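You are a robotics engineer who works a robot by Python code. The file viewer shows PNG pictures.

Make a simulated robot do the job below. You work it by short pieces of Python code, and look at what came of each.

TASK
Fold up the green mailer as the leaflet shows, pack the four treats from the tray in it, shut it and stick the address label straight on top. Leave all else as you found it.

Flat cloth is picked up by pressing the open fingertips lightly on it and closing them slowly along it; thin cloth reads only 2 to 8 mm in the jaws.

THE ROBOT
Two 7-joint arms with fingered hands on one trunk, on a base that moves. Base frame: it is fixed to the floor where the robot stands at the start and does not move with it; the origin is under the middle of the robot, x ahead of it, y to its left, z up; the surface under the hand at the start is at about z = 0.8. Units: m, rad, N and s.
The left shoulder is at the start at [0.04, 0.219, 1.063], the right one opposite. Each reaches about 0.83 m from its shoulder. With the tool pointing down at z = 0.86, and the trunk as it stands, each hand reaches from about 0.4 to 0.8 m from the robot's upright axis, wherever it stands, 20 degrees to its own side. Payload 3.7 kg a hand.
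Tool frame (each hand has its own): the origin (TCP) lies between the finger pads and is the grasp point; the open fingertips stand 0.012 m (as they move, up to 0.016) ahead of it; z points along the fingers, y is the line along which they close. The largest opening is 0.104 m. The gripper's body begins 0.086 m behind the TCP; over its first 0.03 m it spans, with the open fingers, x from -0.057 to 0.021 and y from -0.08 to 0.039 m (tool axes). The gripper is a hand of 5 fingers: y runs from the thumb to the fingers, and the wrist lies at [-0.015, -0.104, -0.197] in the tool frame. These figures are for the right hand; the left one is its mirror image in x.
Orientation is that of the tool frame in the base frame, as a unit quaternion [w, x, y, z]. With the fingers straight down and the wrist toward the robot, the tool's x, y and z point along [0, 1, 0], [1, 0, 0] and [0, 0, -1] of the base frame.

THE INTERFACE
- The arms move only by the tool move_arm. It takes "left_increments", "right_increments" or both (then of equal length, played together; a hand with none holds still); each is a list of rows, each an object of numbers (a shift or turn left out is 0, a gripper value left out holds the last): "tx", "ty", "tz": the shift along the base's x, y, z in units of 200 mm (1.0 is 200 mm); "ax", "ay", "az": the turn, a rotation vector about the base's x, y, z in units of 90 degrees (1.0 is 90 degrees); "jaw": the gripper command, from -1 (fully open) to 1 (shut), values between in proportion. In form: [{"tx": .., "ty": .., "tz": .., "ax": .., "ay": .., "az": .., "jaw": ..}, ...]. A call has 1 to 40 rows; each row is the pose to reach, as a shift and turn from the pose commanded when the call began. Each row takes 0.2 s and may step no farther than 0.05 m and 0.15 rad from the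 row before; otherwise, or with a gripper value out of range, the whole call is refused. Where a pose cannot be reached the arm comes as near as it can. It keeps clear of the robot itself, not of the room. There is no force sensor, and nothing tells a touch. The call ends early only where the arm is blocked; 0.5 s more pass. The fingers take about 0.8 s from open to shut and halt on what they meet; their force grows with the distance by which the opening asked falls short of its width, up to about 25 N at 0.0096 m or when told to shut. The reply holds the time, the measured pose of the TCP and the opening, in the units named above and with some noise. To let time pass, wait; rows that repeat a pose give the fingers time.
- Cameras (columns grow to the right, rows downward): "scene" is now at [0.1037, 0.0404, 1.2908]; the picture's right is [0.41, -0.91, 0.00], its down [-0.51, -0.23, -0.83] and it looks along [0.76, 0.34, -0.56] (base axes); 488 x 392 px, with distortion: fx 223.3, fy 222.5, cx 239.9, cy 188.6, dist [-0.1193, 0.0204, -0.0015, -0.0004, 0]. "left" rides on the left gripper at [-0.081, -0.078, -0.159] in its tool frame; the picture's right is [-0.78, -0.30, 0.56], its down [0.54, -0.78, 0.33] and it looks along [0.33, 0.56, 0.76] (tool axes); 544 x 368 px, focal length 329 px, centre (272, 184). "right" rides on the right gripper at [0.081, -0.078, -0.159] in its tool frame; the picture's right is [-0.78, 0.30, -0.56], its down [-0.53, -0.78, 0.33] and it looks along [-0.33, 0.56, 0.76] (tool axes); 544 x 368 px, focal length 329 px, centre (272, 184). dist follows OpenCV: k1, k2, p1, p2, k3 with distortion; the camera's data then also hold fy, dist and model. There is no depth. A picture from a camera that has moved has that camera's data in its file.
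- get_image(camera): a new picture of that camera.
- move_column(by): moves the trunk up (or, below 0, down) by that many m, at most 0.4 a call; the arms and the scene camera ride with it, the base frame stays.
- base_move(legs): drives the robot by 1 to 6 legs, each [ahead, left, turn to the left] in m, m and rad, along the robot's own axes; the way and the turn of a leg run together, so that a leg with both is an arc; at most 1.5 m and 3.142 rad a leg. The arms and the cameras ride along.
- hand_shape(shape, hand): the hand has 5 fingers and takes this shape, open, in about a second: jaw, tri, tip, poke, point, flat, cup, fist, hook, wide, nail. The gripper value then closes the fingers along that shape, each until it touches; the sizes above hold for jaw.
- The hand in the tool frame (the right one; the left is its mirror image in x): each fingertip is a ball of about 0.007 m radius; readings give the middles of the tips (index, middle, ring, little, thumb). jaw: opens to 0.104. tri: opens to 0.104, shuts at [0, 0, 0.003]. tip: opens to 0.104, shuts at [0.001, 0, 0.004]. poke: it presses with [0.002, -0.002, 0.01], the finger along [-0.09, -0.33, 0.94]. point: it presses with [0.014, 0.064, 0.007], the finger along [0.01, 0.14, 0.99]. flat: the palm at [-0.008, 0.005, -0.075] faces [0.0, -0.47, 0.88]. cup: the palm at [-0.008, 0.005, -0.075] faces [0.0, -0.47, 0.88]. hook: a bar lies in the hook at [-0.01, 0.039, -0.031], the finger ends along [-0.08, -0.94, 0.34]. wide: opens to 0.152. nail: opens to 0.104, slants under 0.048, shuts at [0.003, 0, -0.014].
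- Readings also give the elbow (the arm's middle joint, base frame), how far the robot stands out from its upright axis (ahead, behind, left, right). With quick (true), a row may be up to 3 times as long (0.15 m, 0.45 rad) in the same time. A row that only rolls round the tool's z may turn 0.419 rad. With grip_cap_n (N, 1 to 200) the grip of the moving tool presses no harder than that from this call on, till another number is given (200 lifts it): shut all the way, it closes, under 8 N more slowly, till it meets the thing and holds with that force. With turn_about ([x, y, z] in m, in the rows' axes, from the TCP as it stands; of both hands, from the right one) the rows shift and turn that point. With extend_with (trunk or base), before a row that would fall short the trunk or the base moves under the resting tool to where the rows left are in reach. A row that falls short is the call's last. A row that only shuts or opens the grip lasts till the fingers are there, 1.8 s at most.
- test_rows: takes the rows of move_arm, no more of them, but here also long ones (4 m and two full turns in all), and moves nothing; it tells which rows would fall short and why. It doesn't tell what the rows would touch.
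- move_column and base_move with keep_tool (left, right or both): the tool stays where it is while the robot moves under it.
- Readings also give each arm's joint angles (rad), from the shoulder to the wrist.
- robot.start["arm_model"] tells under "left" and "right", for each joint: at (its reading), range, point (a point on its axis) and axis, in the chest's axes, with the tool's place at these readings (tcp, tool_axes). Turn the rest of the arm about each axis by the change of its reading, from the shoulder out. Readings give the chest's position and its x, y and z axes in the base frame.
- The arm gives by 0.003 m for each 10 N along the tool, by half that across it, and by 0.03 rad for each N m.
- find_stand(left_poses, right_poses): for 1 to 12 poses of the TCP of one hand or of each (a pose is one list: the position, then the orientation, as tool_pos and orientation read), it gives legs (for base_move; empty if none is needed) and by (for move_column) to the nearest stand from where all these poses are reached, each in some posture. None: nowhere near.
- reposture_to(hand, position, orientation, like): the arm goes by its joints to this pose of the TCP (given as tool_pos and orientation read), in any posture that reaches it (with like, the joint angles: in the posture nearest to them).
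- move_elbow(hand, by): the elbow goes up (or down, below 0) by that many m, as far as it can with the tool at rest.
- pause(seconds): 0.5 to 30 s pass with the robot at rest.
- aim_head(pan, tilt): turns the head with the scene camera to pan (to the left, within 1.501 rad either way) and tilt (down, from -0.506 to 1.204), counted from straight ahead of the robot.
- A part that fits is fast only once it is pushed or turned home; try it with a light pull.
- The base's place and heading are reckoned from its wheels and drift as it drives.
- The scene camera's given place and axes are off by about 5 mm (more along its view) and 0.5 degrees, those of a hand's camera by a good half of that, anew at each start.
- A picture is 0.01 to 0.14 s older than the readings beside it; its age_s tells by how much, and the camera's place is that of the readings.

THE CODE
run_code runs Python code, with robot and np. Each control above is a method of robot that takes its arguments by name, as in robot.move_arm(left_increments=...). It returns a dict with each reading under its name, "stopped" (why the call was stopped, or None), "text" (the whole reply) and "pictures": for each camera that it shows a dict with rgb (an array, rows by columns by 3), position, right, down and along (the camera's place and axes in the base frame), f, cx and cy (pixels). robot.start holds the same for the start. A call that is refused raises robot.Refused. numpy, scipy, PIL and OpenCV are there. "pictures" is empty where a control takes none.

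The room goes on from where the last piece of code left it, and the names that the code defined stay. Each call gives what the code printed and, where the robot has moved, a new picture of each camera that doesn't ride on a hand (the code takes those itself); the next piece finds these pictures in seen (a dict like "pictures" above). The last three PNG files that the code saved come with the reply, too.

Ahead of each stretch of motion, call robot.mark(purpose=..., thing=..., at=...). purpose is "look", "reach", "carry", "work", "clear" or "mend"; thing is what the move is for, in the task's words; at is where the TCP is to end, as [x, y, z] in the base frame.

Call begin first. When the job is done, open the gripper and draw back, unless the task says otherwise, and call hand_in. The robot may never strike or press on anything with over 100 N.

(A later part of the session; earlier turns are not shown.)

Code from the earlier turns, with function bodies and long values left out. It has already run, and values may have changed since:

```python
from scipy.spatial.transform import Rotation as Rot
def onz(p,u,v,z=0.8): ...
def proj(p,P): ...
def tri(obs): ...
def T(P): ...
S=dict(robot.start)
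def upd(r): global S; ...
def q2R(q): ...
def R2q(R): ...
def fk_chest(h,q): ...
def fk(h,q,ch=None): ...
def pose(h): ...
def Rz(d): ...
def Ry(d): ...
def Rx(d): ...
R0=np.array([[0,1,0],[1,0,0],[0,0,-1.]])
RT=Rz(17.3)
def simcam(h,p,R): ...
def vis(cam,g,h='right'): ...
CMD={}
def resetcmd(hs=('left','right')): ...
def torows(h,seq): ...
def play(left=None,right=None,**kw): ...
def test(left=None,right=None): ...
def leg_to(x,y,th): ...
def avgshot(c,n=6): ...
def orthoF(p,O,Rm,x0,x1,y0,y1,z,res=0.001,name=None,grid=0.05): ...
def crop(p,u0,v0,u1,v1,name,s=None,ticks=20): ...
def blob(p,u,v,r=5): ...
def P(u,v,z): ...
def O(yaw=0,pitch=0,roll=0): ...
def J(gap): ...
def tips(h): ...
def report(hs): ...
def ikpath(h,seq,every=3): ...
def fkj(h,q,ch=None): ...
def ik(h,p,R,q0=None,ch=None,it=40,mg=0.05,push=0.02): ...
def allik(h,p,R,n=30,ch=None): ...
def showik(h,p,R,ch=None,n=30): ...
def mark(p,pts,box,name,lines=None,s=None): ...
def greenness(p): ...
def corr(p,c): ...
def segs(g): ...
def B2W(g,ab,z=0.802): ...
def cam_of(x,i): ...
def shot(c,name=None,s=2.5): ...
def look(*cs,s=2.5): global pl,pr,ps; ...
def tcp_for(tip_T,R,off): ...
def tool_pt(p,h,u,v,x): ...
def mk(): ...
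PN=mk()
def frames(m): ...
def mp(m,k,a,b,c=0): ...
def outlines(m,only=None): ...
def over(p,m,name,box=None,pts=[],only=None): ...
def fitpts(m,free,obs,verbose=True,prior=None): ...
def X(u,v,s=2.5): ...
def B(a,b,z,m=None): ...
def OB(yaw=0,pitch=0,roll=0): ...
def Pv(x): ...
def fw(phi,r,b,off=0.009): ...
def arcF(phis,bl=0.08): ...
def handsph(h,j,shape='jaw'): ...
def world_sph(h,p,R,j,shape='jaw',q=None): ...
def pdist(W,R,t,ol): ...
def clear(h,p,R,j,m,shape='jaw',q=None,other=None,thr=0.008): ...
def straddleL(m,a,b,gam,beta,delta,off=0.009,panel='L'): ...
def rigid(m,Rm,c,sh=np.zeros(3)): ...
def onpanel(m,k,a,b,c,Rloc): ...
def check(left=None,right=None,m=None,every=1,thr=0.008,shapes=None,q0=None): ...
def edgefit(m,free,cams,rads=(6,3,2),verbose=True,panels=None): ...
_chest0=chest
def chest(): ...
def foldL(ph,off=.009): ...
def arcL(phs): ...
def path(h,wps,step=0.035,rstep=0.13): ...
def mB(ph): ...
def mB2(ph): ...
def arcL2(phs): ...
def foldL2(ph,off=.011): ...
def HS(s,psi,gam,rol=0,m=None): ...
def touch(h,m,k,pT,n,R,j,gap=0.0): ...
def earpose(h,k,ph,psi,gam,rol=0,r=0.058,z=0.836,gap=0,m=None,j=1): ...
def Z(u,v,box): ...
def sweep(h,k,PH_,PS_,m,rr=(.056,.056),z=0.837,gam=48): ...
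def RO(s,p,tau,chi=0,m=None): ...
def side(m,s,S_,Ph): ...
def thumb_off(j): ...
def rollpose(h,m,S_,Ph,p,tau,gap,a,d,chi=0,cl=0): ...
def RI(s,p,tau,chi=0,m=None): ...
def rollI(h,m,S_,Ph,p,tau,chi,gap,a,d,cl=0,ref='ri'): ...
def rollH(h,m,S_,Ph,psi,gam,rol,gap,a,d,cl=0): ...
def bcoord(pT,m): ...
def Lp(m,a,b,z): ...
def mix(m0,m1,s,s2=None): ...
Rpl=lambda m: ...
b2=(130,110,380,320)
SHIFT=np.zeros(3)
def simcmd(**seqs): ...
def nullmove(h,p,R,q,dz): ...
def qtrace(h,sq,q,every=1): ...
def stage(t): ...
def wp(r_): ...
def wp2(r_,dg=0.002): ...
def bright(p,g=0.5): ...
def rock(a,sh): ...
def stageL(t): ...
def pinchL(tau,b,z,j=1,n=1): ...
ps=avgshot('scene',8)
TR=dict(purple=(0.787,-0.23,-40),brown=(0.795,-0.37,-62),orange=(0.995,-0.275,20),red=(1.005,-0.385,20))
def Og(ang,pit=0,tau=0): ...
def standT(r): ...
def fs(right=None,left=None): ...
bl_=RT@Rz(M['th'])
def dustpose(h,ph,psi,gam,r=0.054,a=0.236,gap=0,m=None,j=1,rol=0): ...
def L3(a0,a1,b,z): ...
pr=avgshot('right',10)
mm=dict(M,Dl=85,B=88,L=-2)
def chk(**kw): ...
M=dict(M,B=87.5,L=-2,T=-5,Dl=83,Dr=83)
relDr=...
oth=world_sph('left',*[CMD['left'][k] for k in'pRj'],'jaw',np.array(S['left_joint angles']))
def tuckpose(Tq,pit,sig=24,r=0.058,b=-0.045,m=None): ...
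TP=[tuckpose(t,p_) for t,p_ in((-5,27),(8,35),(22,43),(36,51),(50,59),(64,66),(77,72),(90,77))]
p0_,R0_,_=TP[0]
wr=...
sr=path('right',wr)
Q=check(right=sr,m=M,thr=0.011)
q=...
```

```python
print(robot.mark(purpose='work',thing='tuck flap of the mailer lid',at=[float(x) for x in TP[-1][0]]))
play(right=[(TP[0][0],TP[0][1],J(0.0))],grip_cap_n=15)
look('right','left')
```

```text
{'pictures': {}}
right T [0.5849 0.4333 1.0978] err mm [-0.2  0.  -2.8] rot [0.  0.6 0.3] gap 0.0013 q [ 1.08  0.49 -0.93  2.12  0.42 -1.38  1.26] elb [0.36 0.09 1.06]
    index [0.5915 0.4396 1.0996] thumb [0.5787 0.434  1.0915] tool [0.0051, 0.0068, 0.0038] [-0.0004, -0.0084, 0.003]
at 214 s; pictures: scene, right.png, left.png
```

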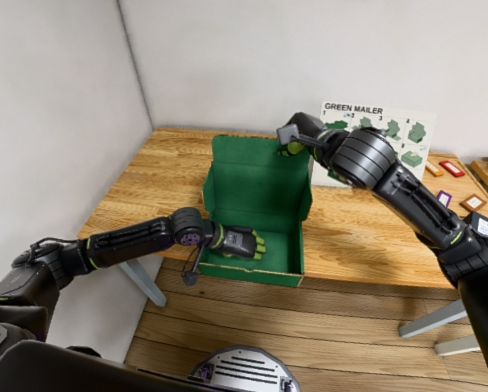

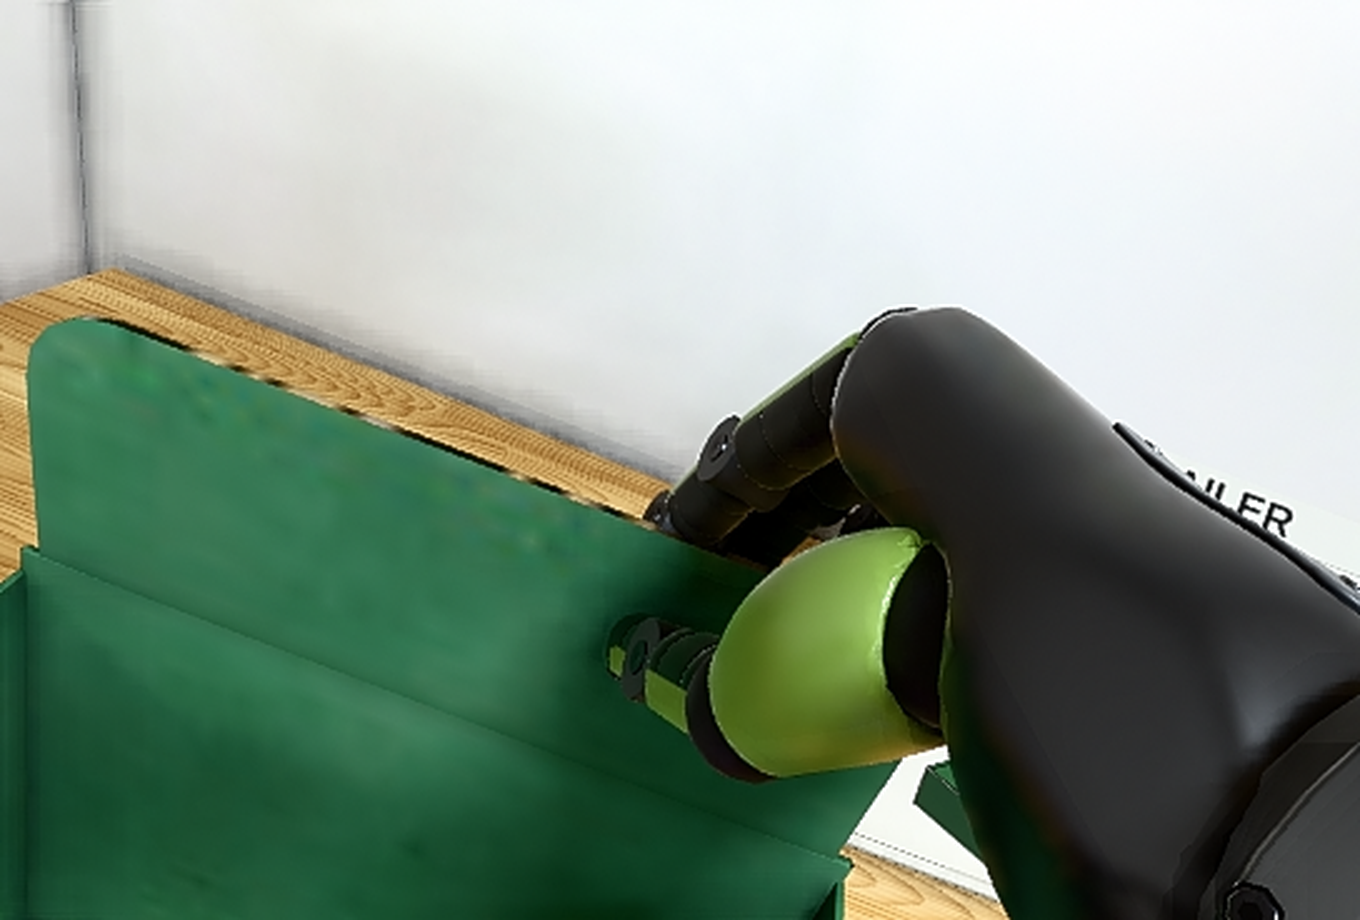

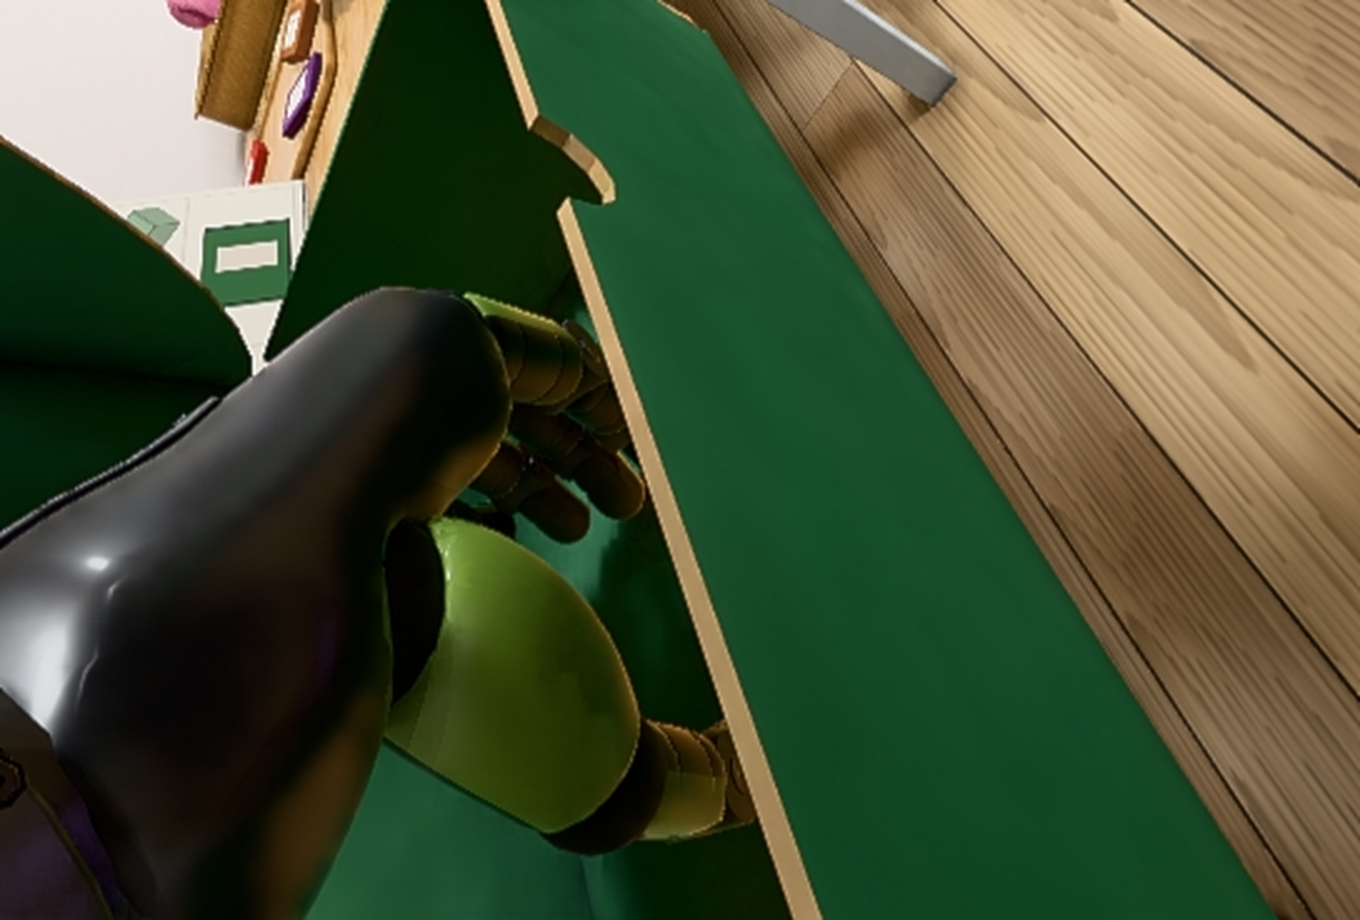

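```python
seq=path('right',[dict(p=x[0],R=x[1],j=J(0.0)) for x in TP[1:]])
print(len(seq))
for x in TP: print(np.round(RT.T@x[1][:,2],2),np.round(RT.T@x[1][:,1],2))
Q=check(right=seq,m=None)
```

```text
11
[ 0.41  0.41 -0.81] [0.89 0.02 0.45]
[ 0.52  0.42 -0.75] [0.82 0.01 0.57]
[ 0.62  0.42 -0.67] [0.73 0.01 0.68]
[ 0.7   0.42 -0.57] [0.63 0.01 0.78]
[ 0.78  0.42 -0.47] [0.51 0.01 0.86]
[ 0.83  0.42 -0.37] [0.41 0.01 0.91]
[ 0.86  0.42 -0.28] [0.31 0.01 0.95]
[ 0.88  0.42 -0.21] [0.22 0.   0.97]
r 10 [0.518 0.432 1.048]  [ 0.51  0.61 -1.19  2.17 -1.29 -0.91  1.79]
at 214 s; pictures: none, as the robot has not moved
```

```python
play(right=seq)
look('right','scene')
```

```text
right T [0.5166 0.4323 1.0515] err mm [-1.1  0.3  3.5] rot [-0.6 -0.6  0.1] gap 0.0012 q [ 0.51  0.62 -1.2   2.18 -1.29 -0.91  1.78] elb [0.24 0.06 0.95]
    index [0.5176 0.439  1.0548] thumb [0.5176 0.4333 1.0436] tool [0.0059, 0.0035, 0.003] [-0.0001, -0.0075, 0.0029]
at 217 s; pictures: scene, right.png, scene.png
```

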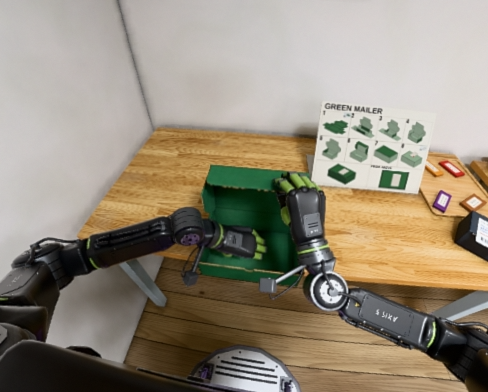

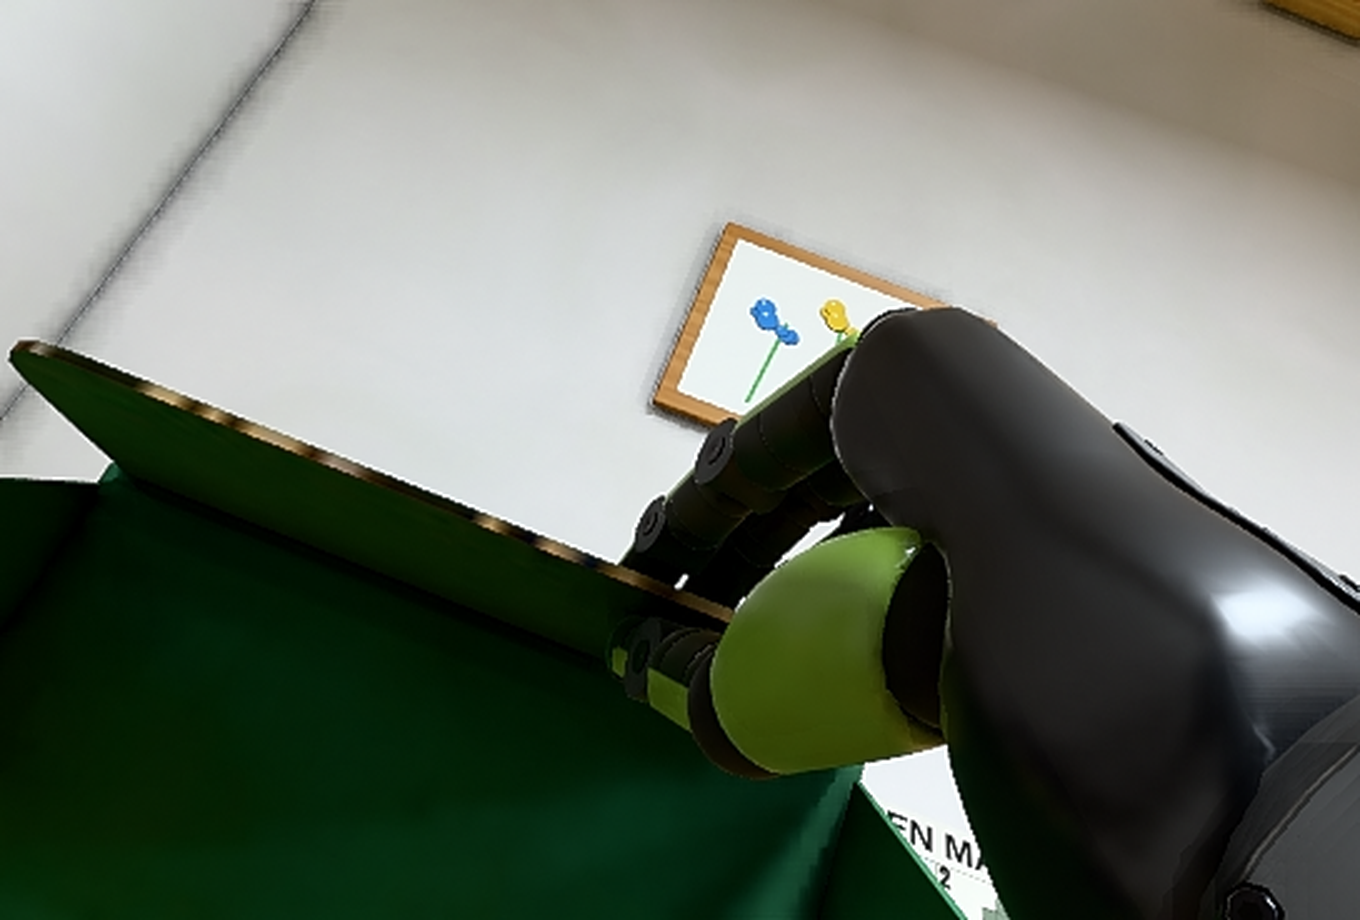

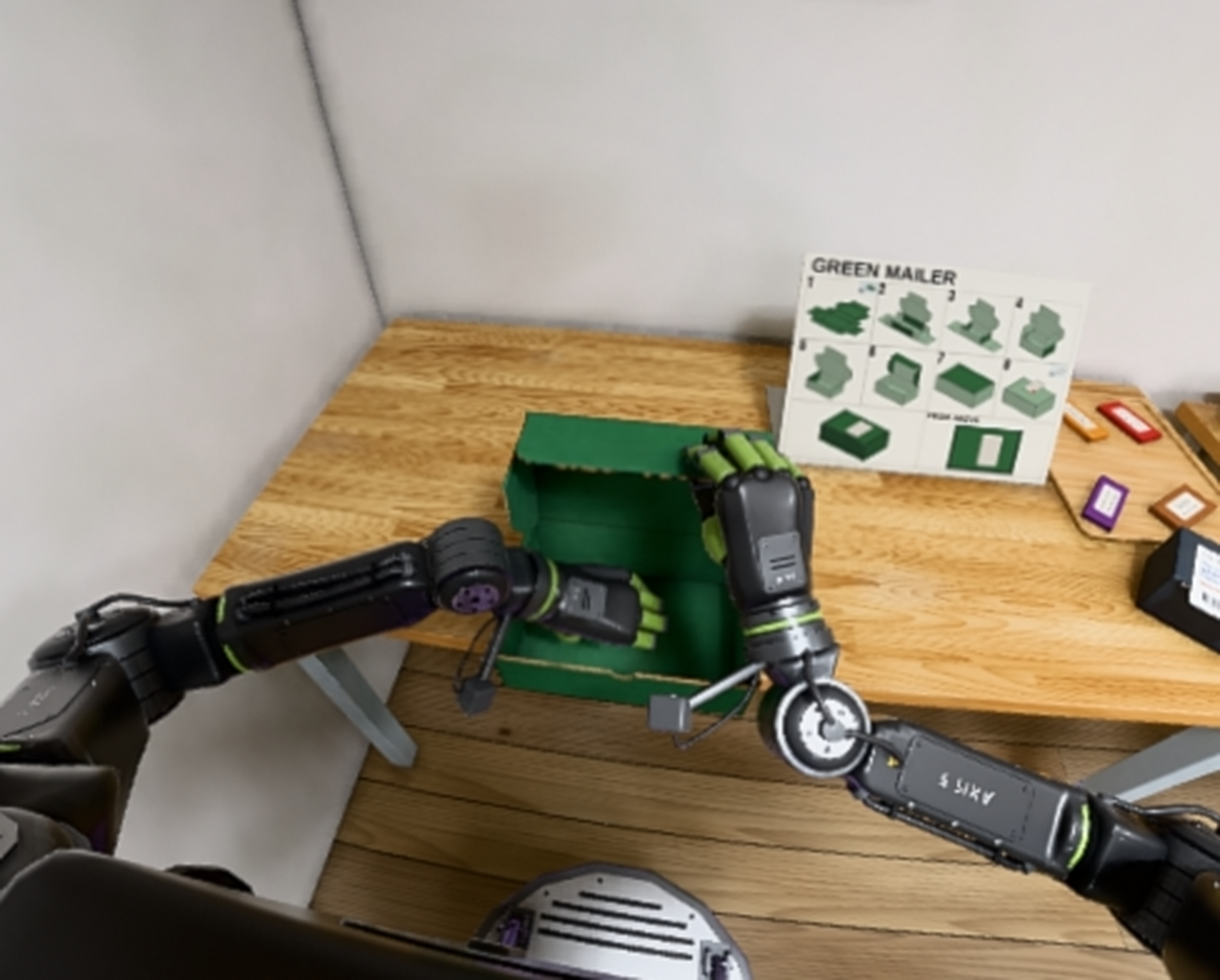

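```python
m=dict(M,T=88)
sb=(180,140,340,300)
over(ps,m,'o1',sb); over(pr,m,'o2')
for k in ['L','T','Dl','Dr','B','F','base']: print(k,PN[k])
```

```text
L ('B', (0.1655, 0), (1, 0), [(0.1655, -0.1165), (0.323, -0.1165), (0.323, 0.1165), (0.1655, 0.1165)])
T ('L', (0.323, 0), (1, 0), [(0.323, -0.111), (0.38, -0.111), (0.393, -0.106), (0.399, -0.093), (0.399, 0.093), (0.393, 0.106), (0.38, 0.111), (0.323, 0.111)])
Dl ('L', (0, 0.1165), (0, 1), [(0.167, 0.1165), (0.172, 0.137), (0.186, 0.157), (0.21, 0.176), (0.236, 0.19), (0.292, 0.19), (0.317, 0.1165)])
Dr ('L', (0, -0.1165), (0, -1), [(0.167, -0.1165), (0.172, -0.137), (0.186, -0.157), (0.21, -0.176), (0.236, -0.19), (0.292, -0.19), (0.317, -0.1165)])
B ('base', (0.081, 0), (1, 0), [(0.081, -0.1255), (0.1655, -0.1255), (0.1655, 0.1255), (0.081, 0.1255)])
F ('base', (-0.081, 0), (-1, 0), [(-0.081, -0.1255), (-0.1643, -0.1255), (-0.1643, -0.011), (-0.157, -0.007), (-0.155, 0), (-0.157, 0.007), (-0.1643, 0.011), (-0.1643, 0.1255), (-0.081, 0.1255)])
base (None, None, None, [(-0.081, -0.129), (-0.081, 0.129), (0.081, 0.129), (0.081, -0.129)])
at 217 s; pictures: o1.png, o2.png
```

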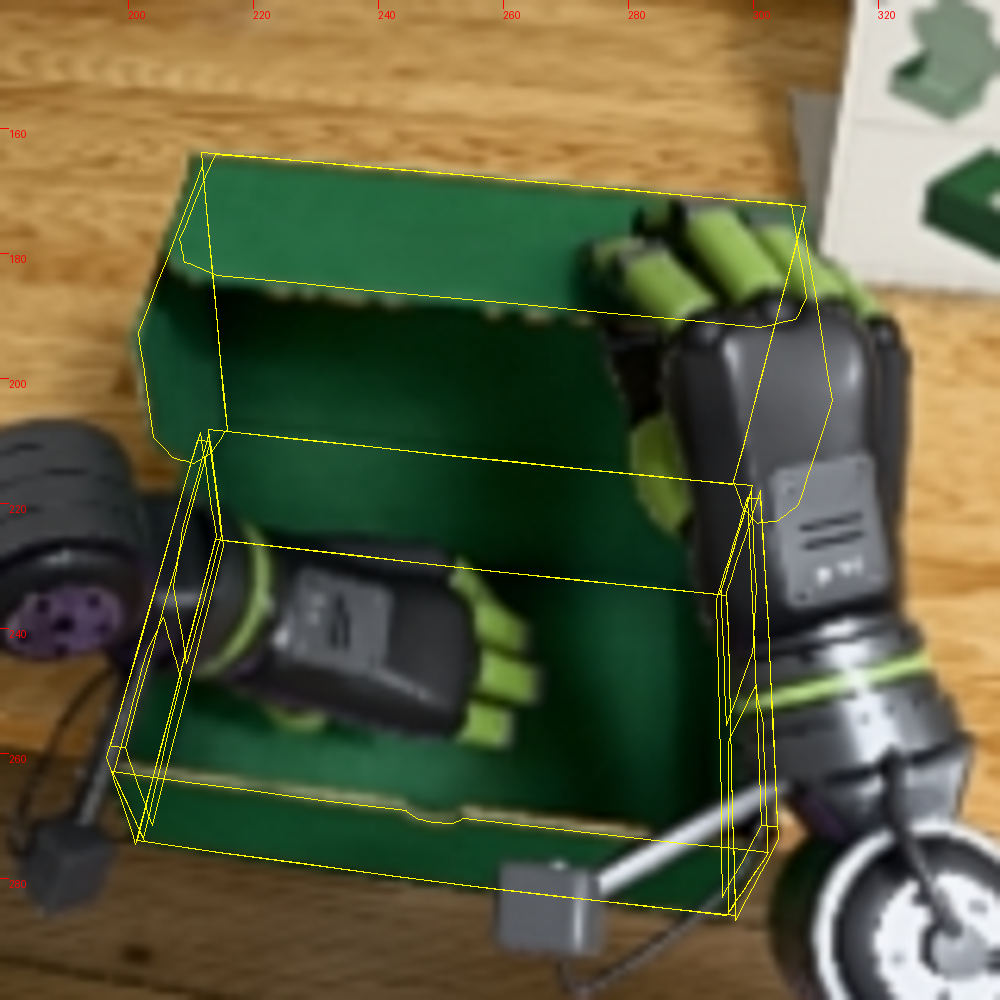

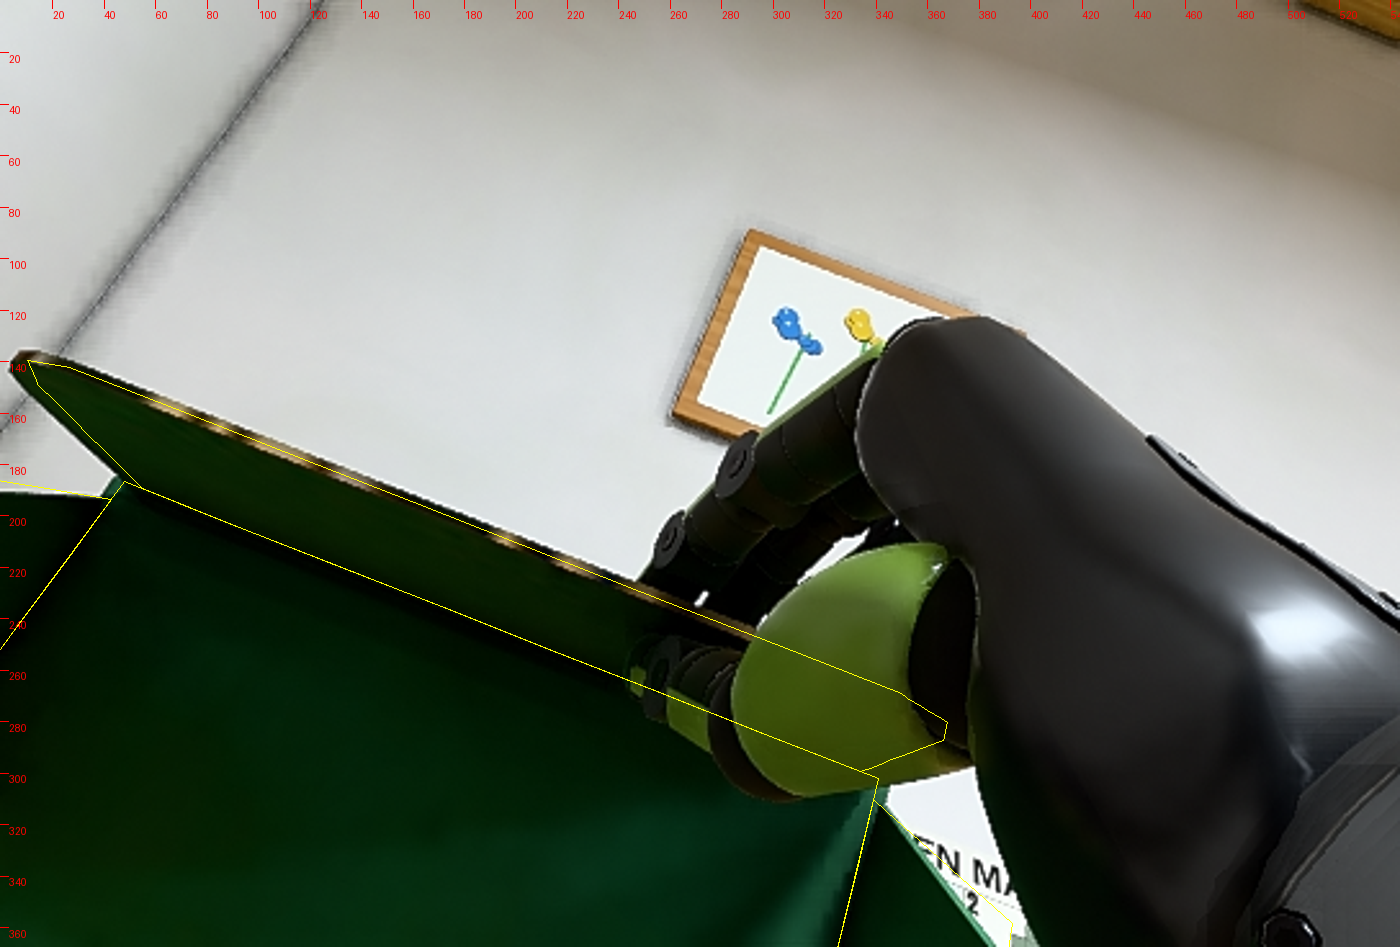

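```python
crop(ps,368,250,488,392,'c1')
crop(ps,400,140,488,270,'c2')
```

```text
at 217 s; pictures: c1.png, c2.png
```

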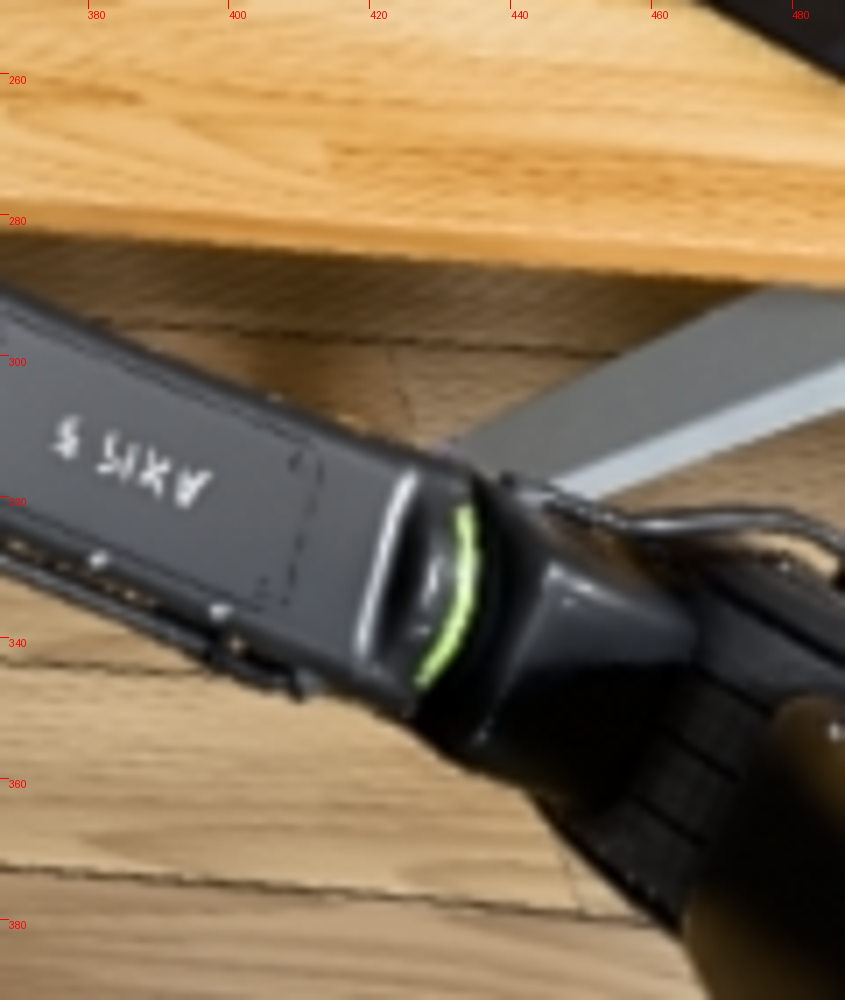

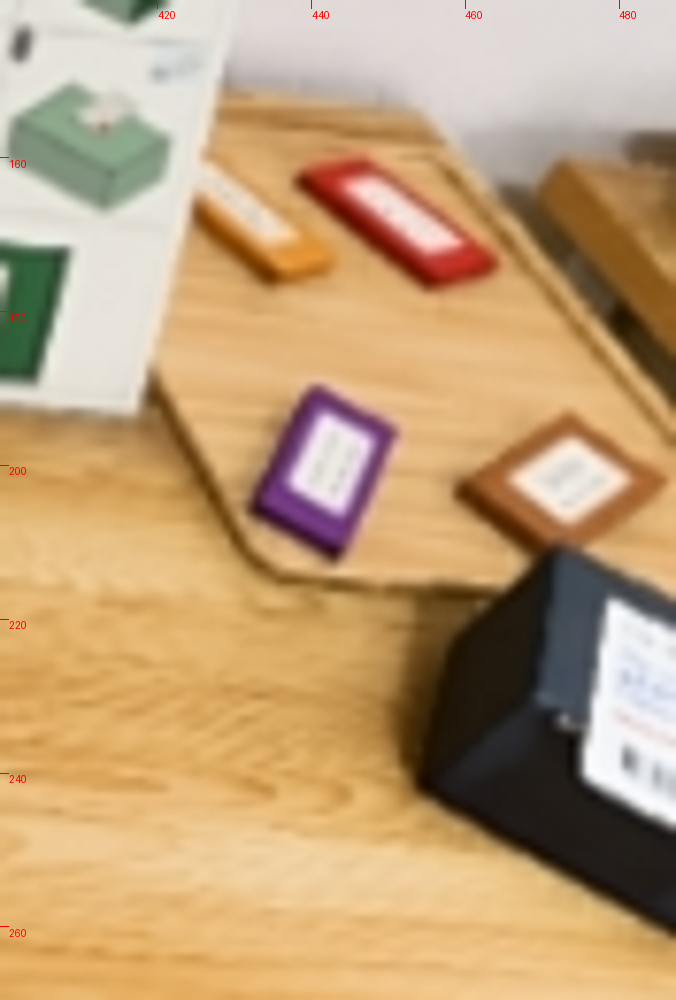

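```python
for uv in [(398,328),(402,338),(409,339),(435,347),(438,356)]: print(uv,np.round(T(onz(ps,*uv,0)),3))
STAND=None
def curstand():
    x,y,t=S['robot x, y, heading'];p=T([x,y,0]);return np.array([p[0],p[1],np.degrees(t)-17.3])
def moved(st):
    """rigid motion (R,t) in the base frame for going from the present stand to st"""
    s0=curstand();Rm=Rz(st[2]-s0[2]);return Rm,P(st[0],st[1],0)-Rm@P(s0[0],s0[1],0)
def chest():
    c,C=_chest0()
    if STAND is not None:
        Rm,t=moved(STAND);c,C=Rm@c+t,Rm@C
    return c+RT@SHIFT,C
def ride(m,st):
    Rm,t=moved(st);p=T(Rm@P(m['u'],m['v'],0)+t);return dict(m,u=p[0],v=p[1],th=m['th']+st[2]-curstand()[2])
for st in [(0.25,-0.11,30),(0.25,-0.09,20),(0.26,-0.08,25),(0.23,-0.11,30)]:
    STAND=st;m=ride(M,st);print(st,'box',np.round([m['u'],m['v'],m['th']],3),'corners',[np.round(B(a,b,0,m)[:2],3) for a in(-.081,.081) for b in (-.129,.129)],'sh',np.round(T(fkj('right',np.array(S['right_joint angles']))[2][1]),3))
    for dz in (0,-0.08):
        SHIFT=np.array([0,0,dz]);print('  dz',dz)
        for nm,ang,pits in [('orange',110,(-20,-35)),('red',110,(-20,-35))]:
            for pit in pits:
                u,v,_=TR[nm];R=Og(ang,pit);p=P(u,v,0.82)
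                w=p+R@[-0.015,-0.104,-0.197];sh=fkj('right',np.array(S['right_joint angles']))[2][1]
                print('   ',nm,ang,pit,'d %.3f'%np.linalg.norm(w-sh),np.round(T(w),3))
STAND=None;SHIFT=np.zeros(3)
```

```text
(398, 328) [ 0.527 -0.405  0.   ]
(402, 338) [ 0.473 -0.416  0.   ]
(409, 339) [ 0.471 -0.457  0.   ]
(435, 347) [ 0.438 -0.601  0.   ]
(438, 356) [ 0.394 -0.602  0.   ]
(0.25, -0.11, 30) box [ 0.592  0.123 31.331] corners [array([ 0.59 , -0.029]), array([0.456, 0.191]), array([0.729, 0.055]), array([0.594, 0.275])] sh [ 0.395 -0.288  1.183]
  dz 0
    orange 110 -20 d 0.620 [ 0.981 -0.391  1.01 ]
    orange 110 -35 d 0.587 [ 0.936 -0.407  0.99 ]
    red 110 -20 d 0.656 [ 0.991 -0.501  1.01 ]
    red 110 -35 d 0.628 [ 0.946 -0.517  0.99 ]
  dz -0.08
    orange 110 -20 d 0.602 [ 0.981 -0.391  1.01 ]
    orange 110 -35 d 0.566 [ 0.936 -0.407  0.99 ]
    red 110 -20 d 0.640 [ 0.991 -0.501  1.01 ]
    red 110 -35 d 0.608 [ 0.946 -0.517  0.99 ]
(0.25, -0.09, 20) box [ 0.628  0.08  21.331] corners [array([ 0.599, -0.07 ]), array([0.505, 0.171]), array([ 0.75 , -0.011]), array([0.656, 0.23 ])] sh [ 0.362 -0.29   1.103]
  dz 0
    orange 110 -20 d 0.651 [ 0.981 -0.391  1.01 ]
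    orange 110 -35 d 0.617 [ 0.936 -0.407  0.99 ]
    red 110 -20 d 0.686 [ 0.991 -0.501  1.01 ]
    red 110 -35 d 0.656 [ 0.946 -0.517  0.99 ]
  dz -0.08
    orange 110 -20 d 0.634 [ 0.981 -0.391  1.01 ]
    orange 110 -35 d 0.597 [ 0.936 -0.407  0.99 ]
    red 110 -20 d 0.670 [ 0.991 -0.501  1.01 ]
    red 110 -35 d 0.637 [ 0.946 -0.517  0.99 ]
(0.26, -0.08, 25) box [ 0.621  0.122 26.331] corners [array([ 0.606, -0.029]), array([0.492, 0.202]), array([0.751, 0.043]), array([0.637, 0.274])] sh [ 0.389 -0.269  1.103]
  dz 0
    orange 110 -20 d 0.629 [ 0.981 -0.391  1.01 ]
    orange 110 -35 d 0.597 [ 0.936 -0.407  0.99 ]
    red 110 -20 d 0.668 [ 0.991 -0.501  1.01 ]
    red 110 -35 d 0.640 [ 0.946 -0.517  0.99 ]
  dz -0.08
    orange 110 -20 d 0.611 [ 0.981 -0.391  1.01 ]
    orange 110 -35 d 0.576 [ 0.936 -0.407  0.99 ]
    red 110 -20 d 0.652 [ 0.991 -0.501  1.01 ]
    red 110 -35 d 0.620 [ 0.946 -0.517  0.99 ]
(0.23, -0.11, 30) box [ 0.572  0.123 31.331] corners [array([ 0.57 , -0.029]), array([0.436, 0.191]), array([0.709, 0.055]), array([0.574, 0.275])] sh [ 0.375 -0.288  1.103]
  dz 0
    orange 110 -20 d 0.639 [ 0.981 -0.391  1.01 ]
    orange 110 -35 d 0.606 [ 0.936 -0.407  0.99 ]
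    red 110 -20 d 0.674 [ 0.991 -0.501  1.01 ]
    red 110 -35 d 0.645 [ 0.946 -0.517  0.99 ]
  dz -0.08
    orange 110 -20 d 0.622 [ 0.981 -0.391  1.01 ]
    orange 110 -35 d 0.585 [ 0.936 -0.407  0.99 ]
    red 110 -20 d 0.658 [ 0.991 -0.501  1.01 ]
    red 110 -35 d 0.626 [ 0.946 -0.517  0.99 ]
at 217 s; pictures: none, as the robot has not moved
```

```python
STAND=(0.25,-0.11,30);SHIFT=np.zeros(3)
for nm,ang,pit,tau in [('red',110,-45,0),('red',100,-40,0),('red',-70,30,0),('red',-70,15,0),('red',-60,20,0),('red',20,0,0),('orange',110,-35,0),('orange',-70,20,0),('orange',20,0,0),('purple',50,0,0),('brown',28,0,0)]:
    u,v,_=TR[nm];R=Og(ang,pit,tau);p=P(u,v,0.82)
    w=p+R@[-0.015,-0.104,-0.197];sh=fkj('right',np.array(S['right_joint angles']))[2][1]
    print(nm,ang,pit,'d %.3f'%np.linalg.norm(w-sh),np.round(T(w),3),'z',np.round(T(R[:,2]),2));showik('right',p,R,n=20)
STAND=None
```

```text
red 110 -45 d 0.615 [ 0.92  -0.527  0.97 ] z [ 0.66  0.24 -0.71]
red 100 -40 d 0.596 [ 0.91  -0.507  0.981] z [ 0.63  0.11 -0.77]
    right j6+1 10 margin 0.55 [ 1.16  1.13 -1.88  0.59  0.03  0.96  0.41] elb [ 0.65 -0.46  1.12]
    right j6-1 5 margin 0.55 [ 0.59  0.89  0.04  0.58  1.58 -1.24 -2.41] elb [ 0.63 -0.44  1.03]
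red -70 30 d 0.512 [ 0.865 -0.325  0.983] z [ 0.47  0.17 -0.87]
    right j6+1 11 margin 0.41 [ 1.4   1.14 -2.03  1.29 -2.45  0.98 -0.49] elb [ 0.66 -0.46  1.15]
    right j6-1 5 margin 0.79 [ 0.39  0.46  0.31  1.29 -0.27 -1.22  1.54] elb [ 0.58 -0.35  0.93]
red -70 15 d 0.543 [ 0.908 -0.31   1.006] z [ 0.24  0.09 -0.97]
    right j6+1 6 margin 0.52 [ 0.75  0.2   0.76  1.09  2.35  1.21 -2.05] elb [ 0.62 -0.24  0.97]
    right j6-1 7 margin 0.74 [ 1.33  1.04 -1.83  1.09  0.91 -1.14  2.21] elb [ 0.67 -0.43  1.14]
red -60 20 d 0.523 [ 0.882 -0.336  1.   ] z [ 0.3   0.17 -0.94]
    right j6+1 10 margin 0.30 [ 0.79  1.12 -1.02  1.22 -2.56  1.12 -1.13] elb [ 0.63 -0.47  1.08]
    right j6-1 6 margin 0.93 [ 0.92  1.15 -1.24  1.22  0.64 -1.08  2.07] elb [ 0.64 -0.47  1.1 ]
red 20 0 d 0.563 [ 0.912 -0.435  1.017] z [ 0.  0. -1.]
    right j6+1 4 margin 0.18 [ 1.44  1.18 -2.06  0.93 -1.01  0.43  2.82] elb [ 0.65 -0.47  1.15]
    right j6-1 10 margin 0.90 [ 0.52  0.83  0.07  0.93  0.88 -1.05 -0.38] elb [ 0.62 -0.43  1.01]
orange 110 -35 d 0.587 [ 0.936 -0.407  0.99 ] z [ 0.54  0.2  -0.82]
    right j6+1 4 margin 0.66 [ 1.26  1.02 -1.87  0.7  -0.21  0.94  0.58] elb [ 0.67 -0.43  1.12]
    right j6-1 8 margin 0.66 [ 0.69  0.74  0.01  0.7   1.38 -1.35 -2.27] elb [ 0.64 -0.39  1.01]
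orange -70 20 d 0.528 [ 0.883 -0.205  1.   ] z [ 0.32  0.12 -0.94]
    right j6+1 6 margin 0.49 [ 1.26  0.9  -1.69  1.19 -2.37  1.31 -0.71] elb [ 0.69 -0.39  1.12]
    right j6-1 10 margin 0.62 [ 1.17  0.9  -1.52  1.19  0.69 -1.35  2.38] elb [ 0.68 -0.39  1.1 ]
orange 20 0 d 0.536 [ 0.902 -0.325  1.017] z [ 0.  0. -1.]
    right j6+1 9 margin 0.28 [ 1.56  1.06 -2.18  1.14 -1.58  0.38 -2.73] elb [ 0.68 -0.43  1.17]
    right j6-1 9 margin 1.11 [ 1.08  1.11 -1.38  1.14  1.26 -0.63  0.34] elb [ 0.66 -0.45  1.11]
purple 50 0 d 0.377 [ 0.732 -0.319  1.017] z [ 0.  0. -1.]
    right j6+1 5 margin 0.37 [ 0.07  0.25  0.5   1.95 -2.5   1.62  2.51] elb [ 0.47 -0.34  0.88]
    right j6-1 12 margin 0.57 [ 0.24  1.42 -0.7   1.95  1.07 -0.57  0.27] elb [ 0.58 -0.54  1.13]
brown 28 0 d 0.385 [ 0.71  -0.432  1.017] z [ 0.  0. -1.]
    right j6+1 7 margin 0.57 [ 0.78  1.73 -1.49  1.91 -2.29  0.3  -2.36] elb [ 0.53 -0.57  1.21]
    right j6-1 13 margin 0.60 [ 0.4   1.75 -1.17  1.91  0.7  -0.25  0.98] elb [ 0.55 -0.56  1.22]
at 217 s; pictures: none, as the robot has not moved
```

```python
PST=(0.25,-0.11,30)
Rm,tt=moved(PST)
def back(p,R): return Rm.T@(p-tt),Rm.T@R
rp,rR=back(P(0.66,-0.17,1.0),O(40))
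print('ready now at',T(rp))
p0,R0r=CMD['right']['p'],CMD['right']['R']
rs=path('right',[dict(p=p0+P(0.003,0,0.010),j=J(0.05),n=2),dict(p=p0+P(-0.008,-0.004,0.022),j=J(0.07),n=1),dict(p=p0+P(-0.055,-0.035,0.03),j=J(0.075),n=2),dict(p=rp,R=rR,j=J(0.085),step=0.04,rstep=0.14)])
M['T']=55
RL=RI(1,20,0)
for a in(-0.04,-0.05):
    ls=[(CMD['left']['p'],CMD['left']['R'],CMD['left']['j'])]*5+path('left',[dict(p=Lp(M,-0.02,0.035,0.835),j=J(0.05),n=1),dict(p=Lp(M,a+0.005,0.05,0.87),j=J(0.045),n=1),dict(p=Lp(M,a,0.075,0.906),n=2),dict(p=Lp(M,a,0.1252,0.906),n=2),dict(p=Lp(M,a,0.1252,0.864),n=2)])
    print(a,len(ls),len(rs));Q=check(left=ls,right=rs,m=M,thr=0.010)
```

```text
ready now at [0.3884 0.1892 1.    ]
-0.04 13 15
l 0 [0.469 0.506 0.804]   base:th -8,ix_ -7,mi -6,ix -4 | table:ix -9,th -7,ix_ -4,mi -3
r 0 [0.519 0.432 1.053]   T:ri_ -8,mi_ -8,li_ -3,ri -2
l 1 [0.469 0.506 0.804]   base:th -8,ix_ -7,mi -6,ix -4 | table:ix -9,th -7,ix_ -4,mi -3
r 1 [0.521 0.432 1.058]   T:ix_ -4,ix -3,li_ -2,li -1
l 2 [0.469 0.506 0.804]   base:th -8,ix_ -7,mi -6,ix -4 | table:ix -9,th -7,ix_ -4,mi -3
l 3 [0.469 0.506 0.804]   base:th -8,ix_ -7,mi -6,ix -4 | table:ix -9,th -7,ix_ -4,mi -3
l 4 [0.469 0.506 0.804]   base:th -8,ix_ -7,mi -6,ix -4 | table:ix -9,th -7,ix_ -4,mi -3
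r 4 [0.463 0.397 1.078]  [ 0.44  0.76 -1.19  2.42 -1.26 -0.97  1.69] 
r 5 [0.455 0.376 1.07 ] ERR 0.015 [ 0.4   0.83 -1.16  2.46 -1.16 -0.97  1.67] 
r 6 [0.448 0.355 1.062] ERR 0.036 [ 0.36  0.91 -1.11  2.46 -1.12 -0.93  1.73] 
r 7 [0.44  0.335 1.055] ERR 0.056 [ 0.34  1.04 -1.06  2.46 -1.04 -0.85  1.82] 
r 8 [0.433 0.314 1.047] ERR 0.071 [ 0.4   1.24 -1.01  2.46 -0.86 -0.67  1.94] 
l 9 [0.436 0.576 0.906]   Sl:th 8 | Rl:th 8 | Il:th 9
r 9 [0.426 0.293 1.039] ERR 0.078 [ 0.66  1.44 -1.03  2.46 -0.14 -0.44  1.64] 
r 10 [0.418 0.272 1.031] ERR 0.075 [ 0.83  1.46 -0.93  2.46  0.77 -0.62  1.  ] 
r 11 [0.411 0.252 1.023] ERR 0.066 [ 0.87  1.43 -0.83  2.46  1.04 -0.89  0.88] 
l 12 [0.435 0.601 0.864]  [ 0.64  1.12 -1.    2.21  1.23 -0.84 -0.73] 
r 12 [0.403 0.231 1.016] ERR 0.055 [ 0.89  1.41 -0.79  2.46  1.15 -1.07  0.85] 
r 13 [0.396 0.21  1.008] ERR 0.042 [ 0.9   1.42 -0.77  2.46  1.22 -1.21  0.84] 
r 14 [0.388 0.189 1.   ] ERR 0.029 [ 0.91  1.43 -0.76  2.46  1.26 -1.31  0.83] 
-0.05 13 15
l 0 [0.469 0.506 0.804]   base:th -8,ix_ -7,mi -6,ix -4 | table:ix -9,th -7,ix_ -4,mi -3
r 0 [0.519 0.432 1.053]   T:ri_ -8,mi_ -8,li_ -3,ri -2
l 1 [0.469 0.506 0.804]   base:th -8,ix_ -7,mi -6,ix -4 | table:ix -9,th -7,ix_ -4,mi -3
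r 1 [0.521 0.432 1.058]   T:ix_ -4,ix -3,li_ -2,li -1
l 2 [0.469 0.506 0.804]   base:th -8,ix_ -7,mi -6,ix -4 | table:ix -9,th -7,ix_ -4,mi -3
l 3 [0.469 0.506 0.804]   base:th -8,ix_ -7,mi -6,ix -4 | table:ix -9,th -7,ix_ -4,mi -3
l 4 [0.469 0.506 0.804]   base:th -8,ix_ -7,mi -6,ix -4 | table:ix -9,th -7,ix_ -4,mi -3
r 4 [0.463 0.397 1.078]  [ 0.44  0.76 -1.19  2.42 -1.26 -0.97  1.69] 
r 5 [0.455 0.376 1.07 ] ERR 0.015 [ 0.4   0.83 -1.16  2.46 -1.16 -0.97  1.67] 
r 6 [0.448 0.355 1.062] ERR 0.036 [ 0.36  0.91 -1.11  2.46 -1.12 -0.93  1.73] 
r 7 [0.44  0.335 1.055] ERR 0.056 [ 0.34  1.04 -1.06  2.46 -1.04 -0.85  1.82] 
r 8 [0.433 0.314 1.047] ERR 0.071 [ 0.4   1.24 -1.01  2.46 -0.86 -0.67  1.94] 
l 9 [0.426 0.575 0.906]   Sl:th 8 | Rl:th 8 | Il:th 9
r 9 [0.426 0.293 1.039] ERR 0.078 [ 0.66  1.44 -1.03  2.46 -0.14 -0.44  1.64] 
r 10 [0.418 0.272 1.031] ERR 0.075 [ 0.83  1.46 -0.93  2.46  0.77 -0.62  1.  ] 
r 11 [0.411 0.252 1.023] ERR 0.066 [ 0.87  1.43 -0.83  2.46  1.04 -0.89  0.88] 
l 12 [0.425 0.601 0.864]  [ 0.63  1.14 -1.01  2.25  1.21 -0.82 -0.71] 
r 12 [0.403 0.231 1.016] ERR 0.055 [ 0.89  1.41 -0.79  2.46  1.15 -1.07  0.85] 
r 13 [0.396 0.21  1.008] ERR 0.042 [ 0.9   1.42 -0.77  2.46  1.22 -1.21  0.84] 
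r 14 [0.388 0.189 1.   ] ERR 0.029 [ 0.91  1.43 -0.76  2.46  1.26 -1.31  0.83]
at 217 s; pictures: none, as the robot has not moved
```

```python
rp,rR=back(P(0.775,-0.20,0.97),O(45))
print('ready now at',T(rp))
Rmid=Rot.from_matrix([R0r,rR]);from scipy.spatial.transform import Slerp
sl=Slerp([0,1],Rmid)
rs=path('right',[dict(p=p0+P(0.003,0,0.010),j=J(0.05),n=2),dict(p=p0+P(-0.008,-0.004,0.022),j=J(0.07),n=1),dict(p=p0+P(-0.04,-0.04,0.03),j=J(0.075),n=2),dict(p=P(0.49,0.27,1.05),R=sl(0.25).as_matrix(),step=0.04),dict(p=P(0.52,0.17,1.0),R=sl(0.65).as_matrix(),step=0.04,rstep=.14),dict(p=rp,R=rR,j=J(0.085),step=0.04,rstep=0.14)])
a=-0.04
ls=[(CMD['left']['p'],CMD['left']['R'],CMD['left']['j'])]*5+path('left',[dict(p=Lp(M,-0.02,0.035,0.835),j=J(0.05),n=1),dict(p=Lp(M,a+0.005,0.05,0.875),j=J(0.045),n=1),dict(p=Lp(M,a,0.072,0.91),n=2),dict(p=Lp(M,a,0.1252,0.91),n=2),dict(p=Lp(M,a,0.1252,0.864),n=2)])
print(a,len(ls),len(rs));Q=check(left=ls,right=rs,m=M,thr=0.014)
qtrace('right',rs,np.array(S['right_joint angles']))
test(left=ls,right=rs);
```

```text
ready now at [0.4725 0.1053 0.97  ]
-0.04 13 17
l 0 [0.469 0.506 0.804]   base:th -8,ix_ -7,mi -6,ix -4 | table:ix -9,th -7,ix_ -4,mi -3
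r 0 [0.519 0.432 1.053]   T:ri_ -8,mi_ -8,li_ -3,ri -2
l 1 [0.469 0.506 0.804]   base:th -8,ix_ -7,mi -6,ix -4 | table:ix -9,th -7,ix_ -4,mi -3
r 1 [0.521 0.432 1.058]   T:ix_ -4,ix -3,li_ -2,li -1
l 2 [0.469 0.506 0.804]   base:th -8,ix_ -7,mi -6,ix -4 | table:ix -9,th -7,ix_ -4,mi -3
r 2 [0.51  0.428 1.07 ]   T:ix 11,li 11,li_ 12,mi 12
l 3 [0.469 0.506 0.804]   base:th -8,ix_ -7,mi -6,ix -4 | table:ix -9,th -7,ix_ -4,mi -3
r 3 [0.494 0.41  1.074]   T:ri 14
l 4 [0.469 0.506 0.804]   base:th -8,ix_ -7,mi -6,ix -4 | table:ix -9,th -7,ix_ -4,mi -3
r 5 [0.481 0.362 1.071]  [ 0.46  0.9  -1.13  2.45 -1.11 -0.94  1.75] 
r 6 [0.484 0.331 1.064] ERR 0.005 [ 0.46  1.04 -1.08  2.46 -1.03 -0.89  1.83] 
r 7 [0.487 0.301 1.057] ERR 0.010 [ 0.46  1.18 -1.04  2.46 -0.96 -0.82  1.92] 
r 8 [0.49 0.27 1.05] ERR 0.010 [ 0.47  1.33 -1.    2.46 -0.87 -0.75  2.  ] 
l 9 [0.436 0.574 0.91 ]   Sl:th 12 | Rl:th 12 | Il:th 13
r 9 [0.497 0.245 1.037] ERR 0.005 [ 0.54  1.42 -0.99  2.46 -0.59 -0.67  1.89] 
r 10 [0.505 0.22  1.025]  [ 0.63  1.49 -0.99  2.44 -0.27 -0.6   1.7 ] 
l 12 [0.435 0.601 0.864]  [ 0.64  1.12 -1.    2.21  1.23 -0.84 -0.73] 
r 16 [0.473 0.105 0.97 ]  [ 0.91  1.53 -0.96  2.18  1.24 -0.96  0.48] 
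0 [0.519 0.432 1.053] e0.000 [ 0.52  0.6  -1.19  2.18 -1.26 -0.91  1.77] dq 0.03 [0.24 0.06 0.95]
1 [0.521 0.432 1.058] e0.000 [ 0.53  0.6  -1.19  2.18 -1.24 -0.91  1.76] dq 0.02 [0.24 0.06 0.95]
2 [0.51  0.428 1.07 ] e0.000 [ 0.53  0.62 -1.18  2.25 -1.2  -0.93  1.71] dq 0.06 [0.24 0.05 0.95]
3 [0.494 0.41  1.074] e0.000 [ 0.5   0.69 -1.18  2.32 -1.22 -0.94  1.71] dq 0.08 [0.23 0.03 0.96]
4 [0.478 0.392 1.078] e0.000 [ 0.46  0.77 -1.17  2.39 -1.23 -0.95  1.73] dq 0.08 [0.21 0.01 0.97]
5 [0.481 0.362 1.071] e0.000 [ 0.46  0.9  -1.13  2.45 -1.11 -0.94  1.75] dq 0.13 [ 0.2  -0.02  1.  ]
6 [0.484 0.331 1.064] e0.005 [ 0.46  1.04 -1.08  2.46 -1.03 -0.89  1.83] dq 0.14 [ 0.19 -0.04  1.03]
7 [0.487 0.301 1.057] e0.010 [ 0.46  1.18 -1.04  2.46 -0.96 -0.82  1.92] dq 0.14 [ 0.17 -0.07  1.06]
8 [0.49 0.27 1.05] e0.010 [ 0.47  1.33 -1.    2.46 -0.87 -0.75  2.  ] dq 0.14 [ 0.15 -0.08  1.1 ]
9 [0.497 0.245 1.037] e0.005 [ 0.54  1.42 -0.99  2.46 -0.59 -0.67  1.89] dq 0.28 [ 0.14 -0.09  1.13]
10 [0.505 0.22  1.025] e0.000 [ 0.63  1.49 -0.99  2.44 -0.27 -0.6   1.7 ] dq 0.33 [ 0.13 -0.09  1.15]
11 [0.512 0.195 1.012] e0.000 [ 0.71  1.52 -0.99  2.38  0.11 -0.53  1.42] dq 0.38 [ 0.13 -0.09  1.16]
12 [0.52 0.17 1.  ] e0.000 [ 0.79  1.51 -1.    2.3   0.54 -0.54  1.06] dq 0.42 [ 0.13 -0.09  1.17]
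13 [0.508 0.154 0.992] e0.000 [ 0.84  1.54 -1.    2.28  0.8  -0.61  0.85] dq 0.27 [ 0.13 -0.1   1.17]
14 [0.496 0.138 0.985] e0.000 [ 0.87  1.55 -0.98  2.26  1.   -0.71  0.68] dq 0.20 [ 0.12 -0.1   1.18]
15 [0.484 0.121 0.977] e0.000 [ 0.89  1.54 -0.97  2.22  1.15 -0.83  0.56] dq 0.14 [ 0.13 -0.1   1.18]
16 [0.473 0.105 0.97 ] e0.000 [ 0.91  1.53 -0.96  2.18  1.24 -0.96  0.48] dq 0.13 [ 0.13 -0.09  1.17]
every row is in reach
left fingertips at the last pose, as now bent (base frame): [[0.245, 0.663, 0.859], [0.259, 0.669, 0.865], [0.272, 0.674, 0.873], [0.282, 0.675, 0.89], [0.228, 0.739, 0.862]]
right fingertips at the last pose, as now bent (base frame): [[0.419, 0.248, 0.965], [0.429, 0.235, 0.966], [0.438, 0.22, 0.967], [0.445, 0.207, 0.98], [0.412, 0.237, 0.965]]
at 217 s; pictures: scene
```

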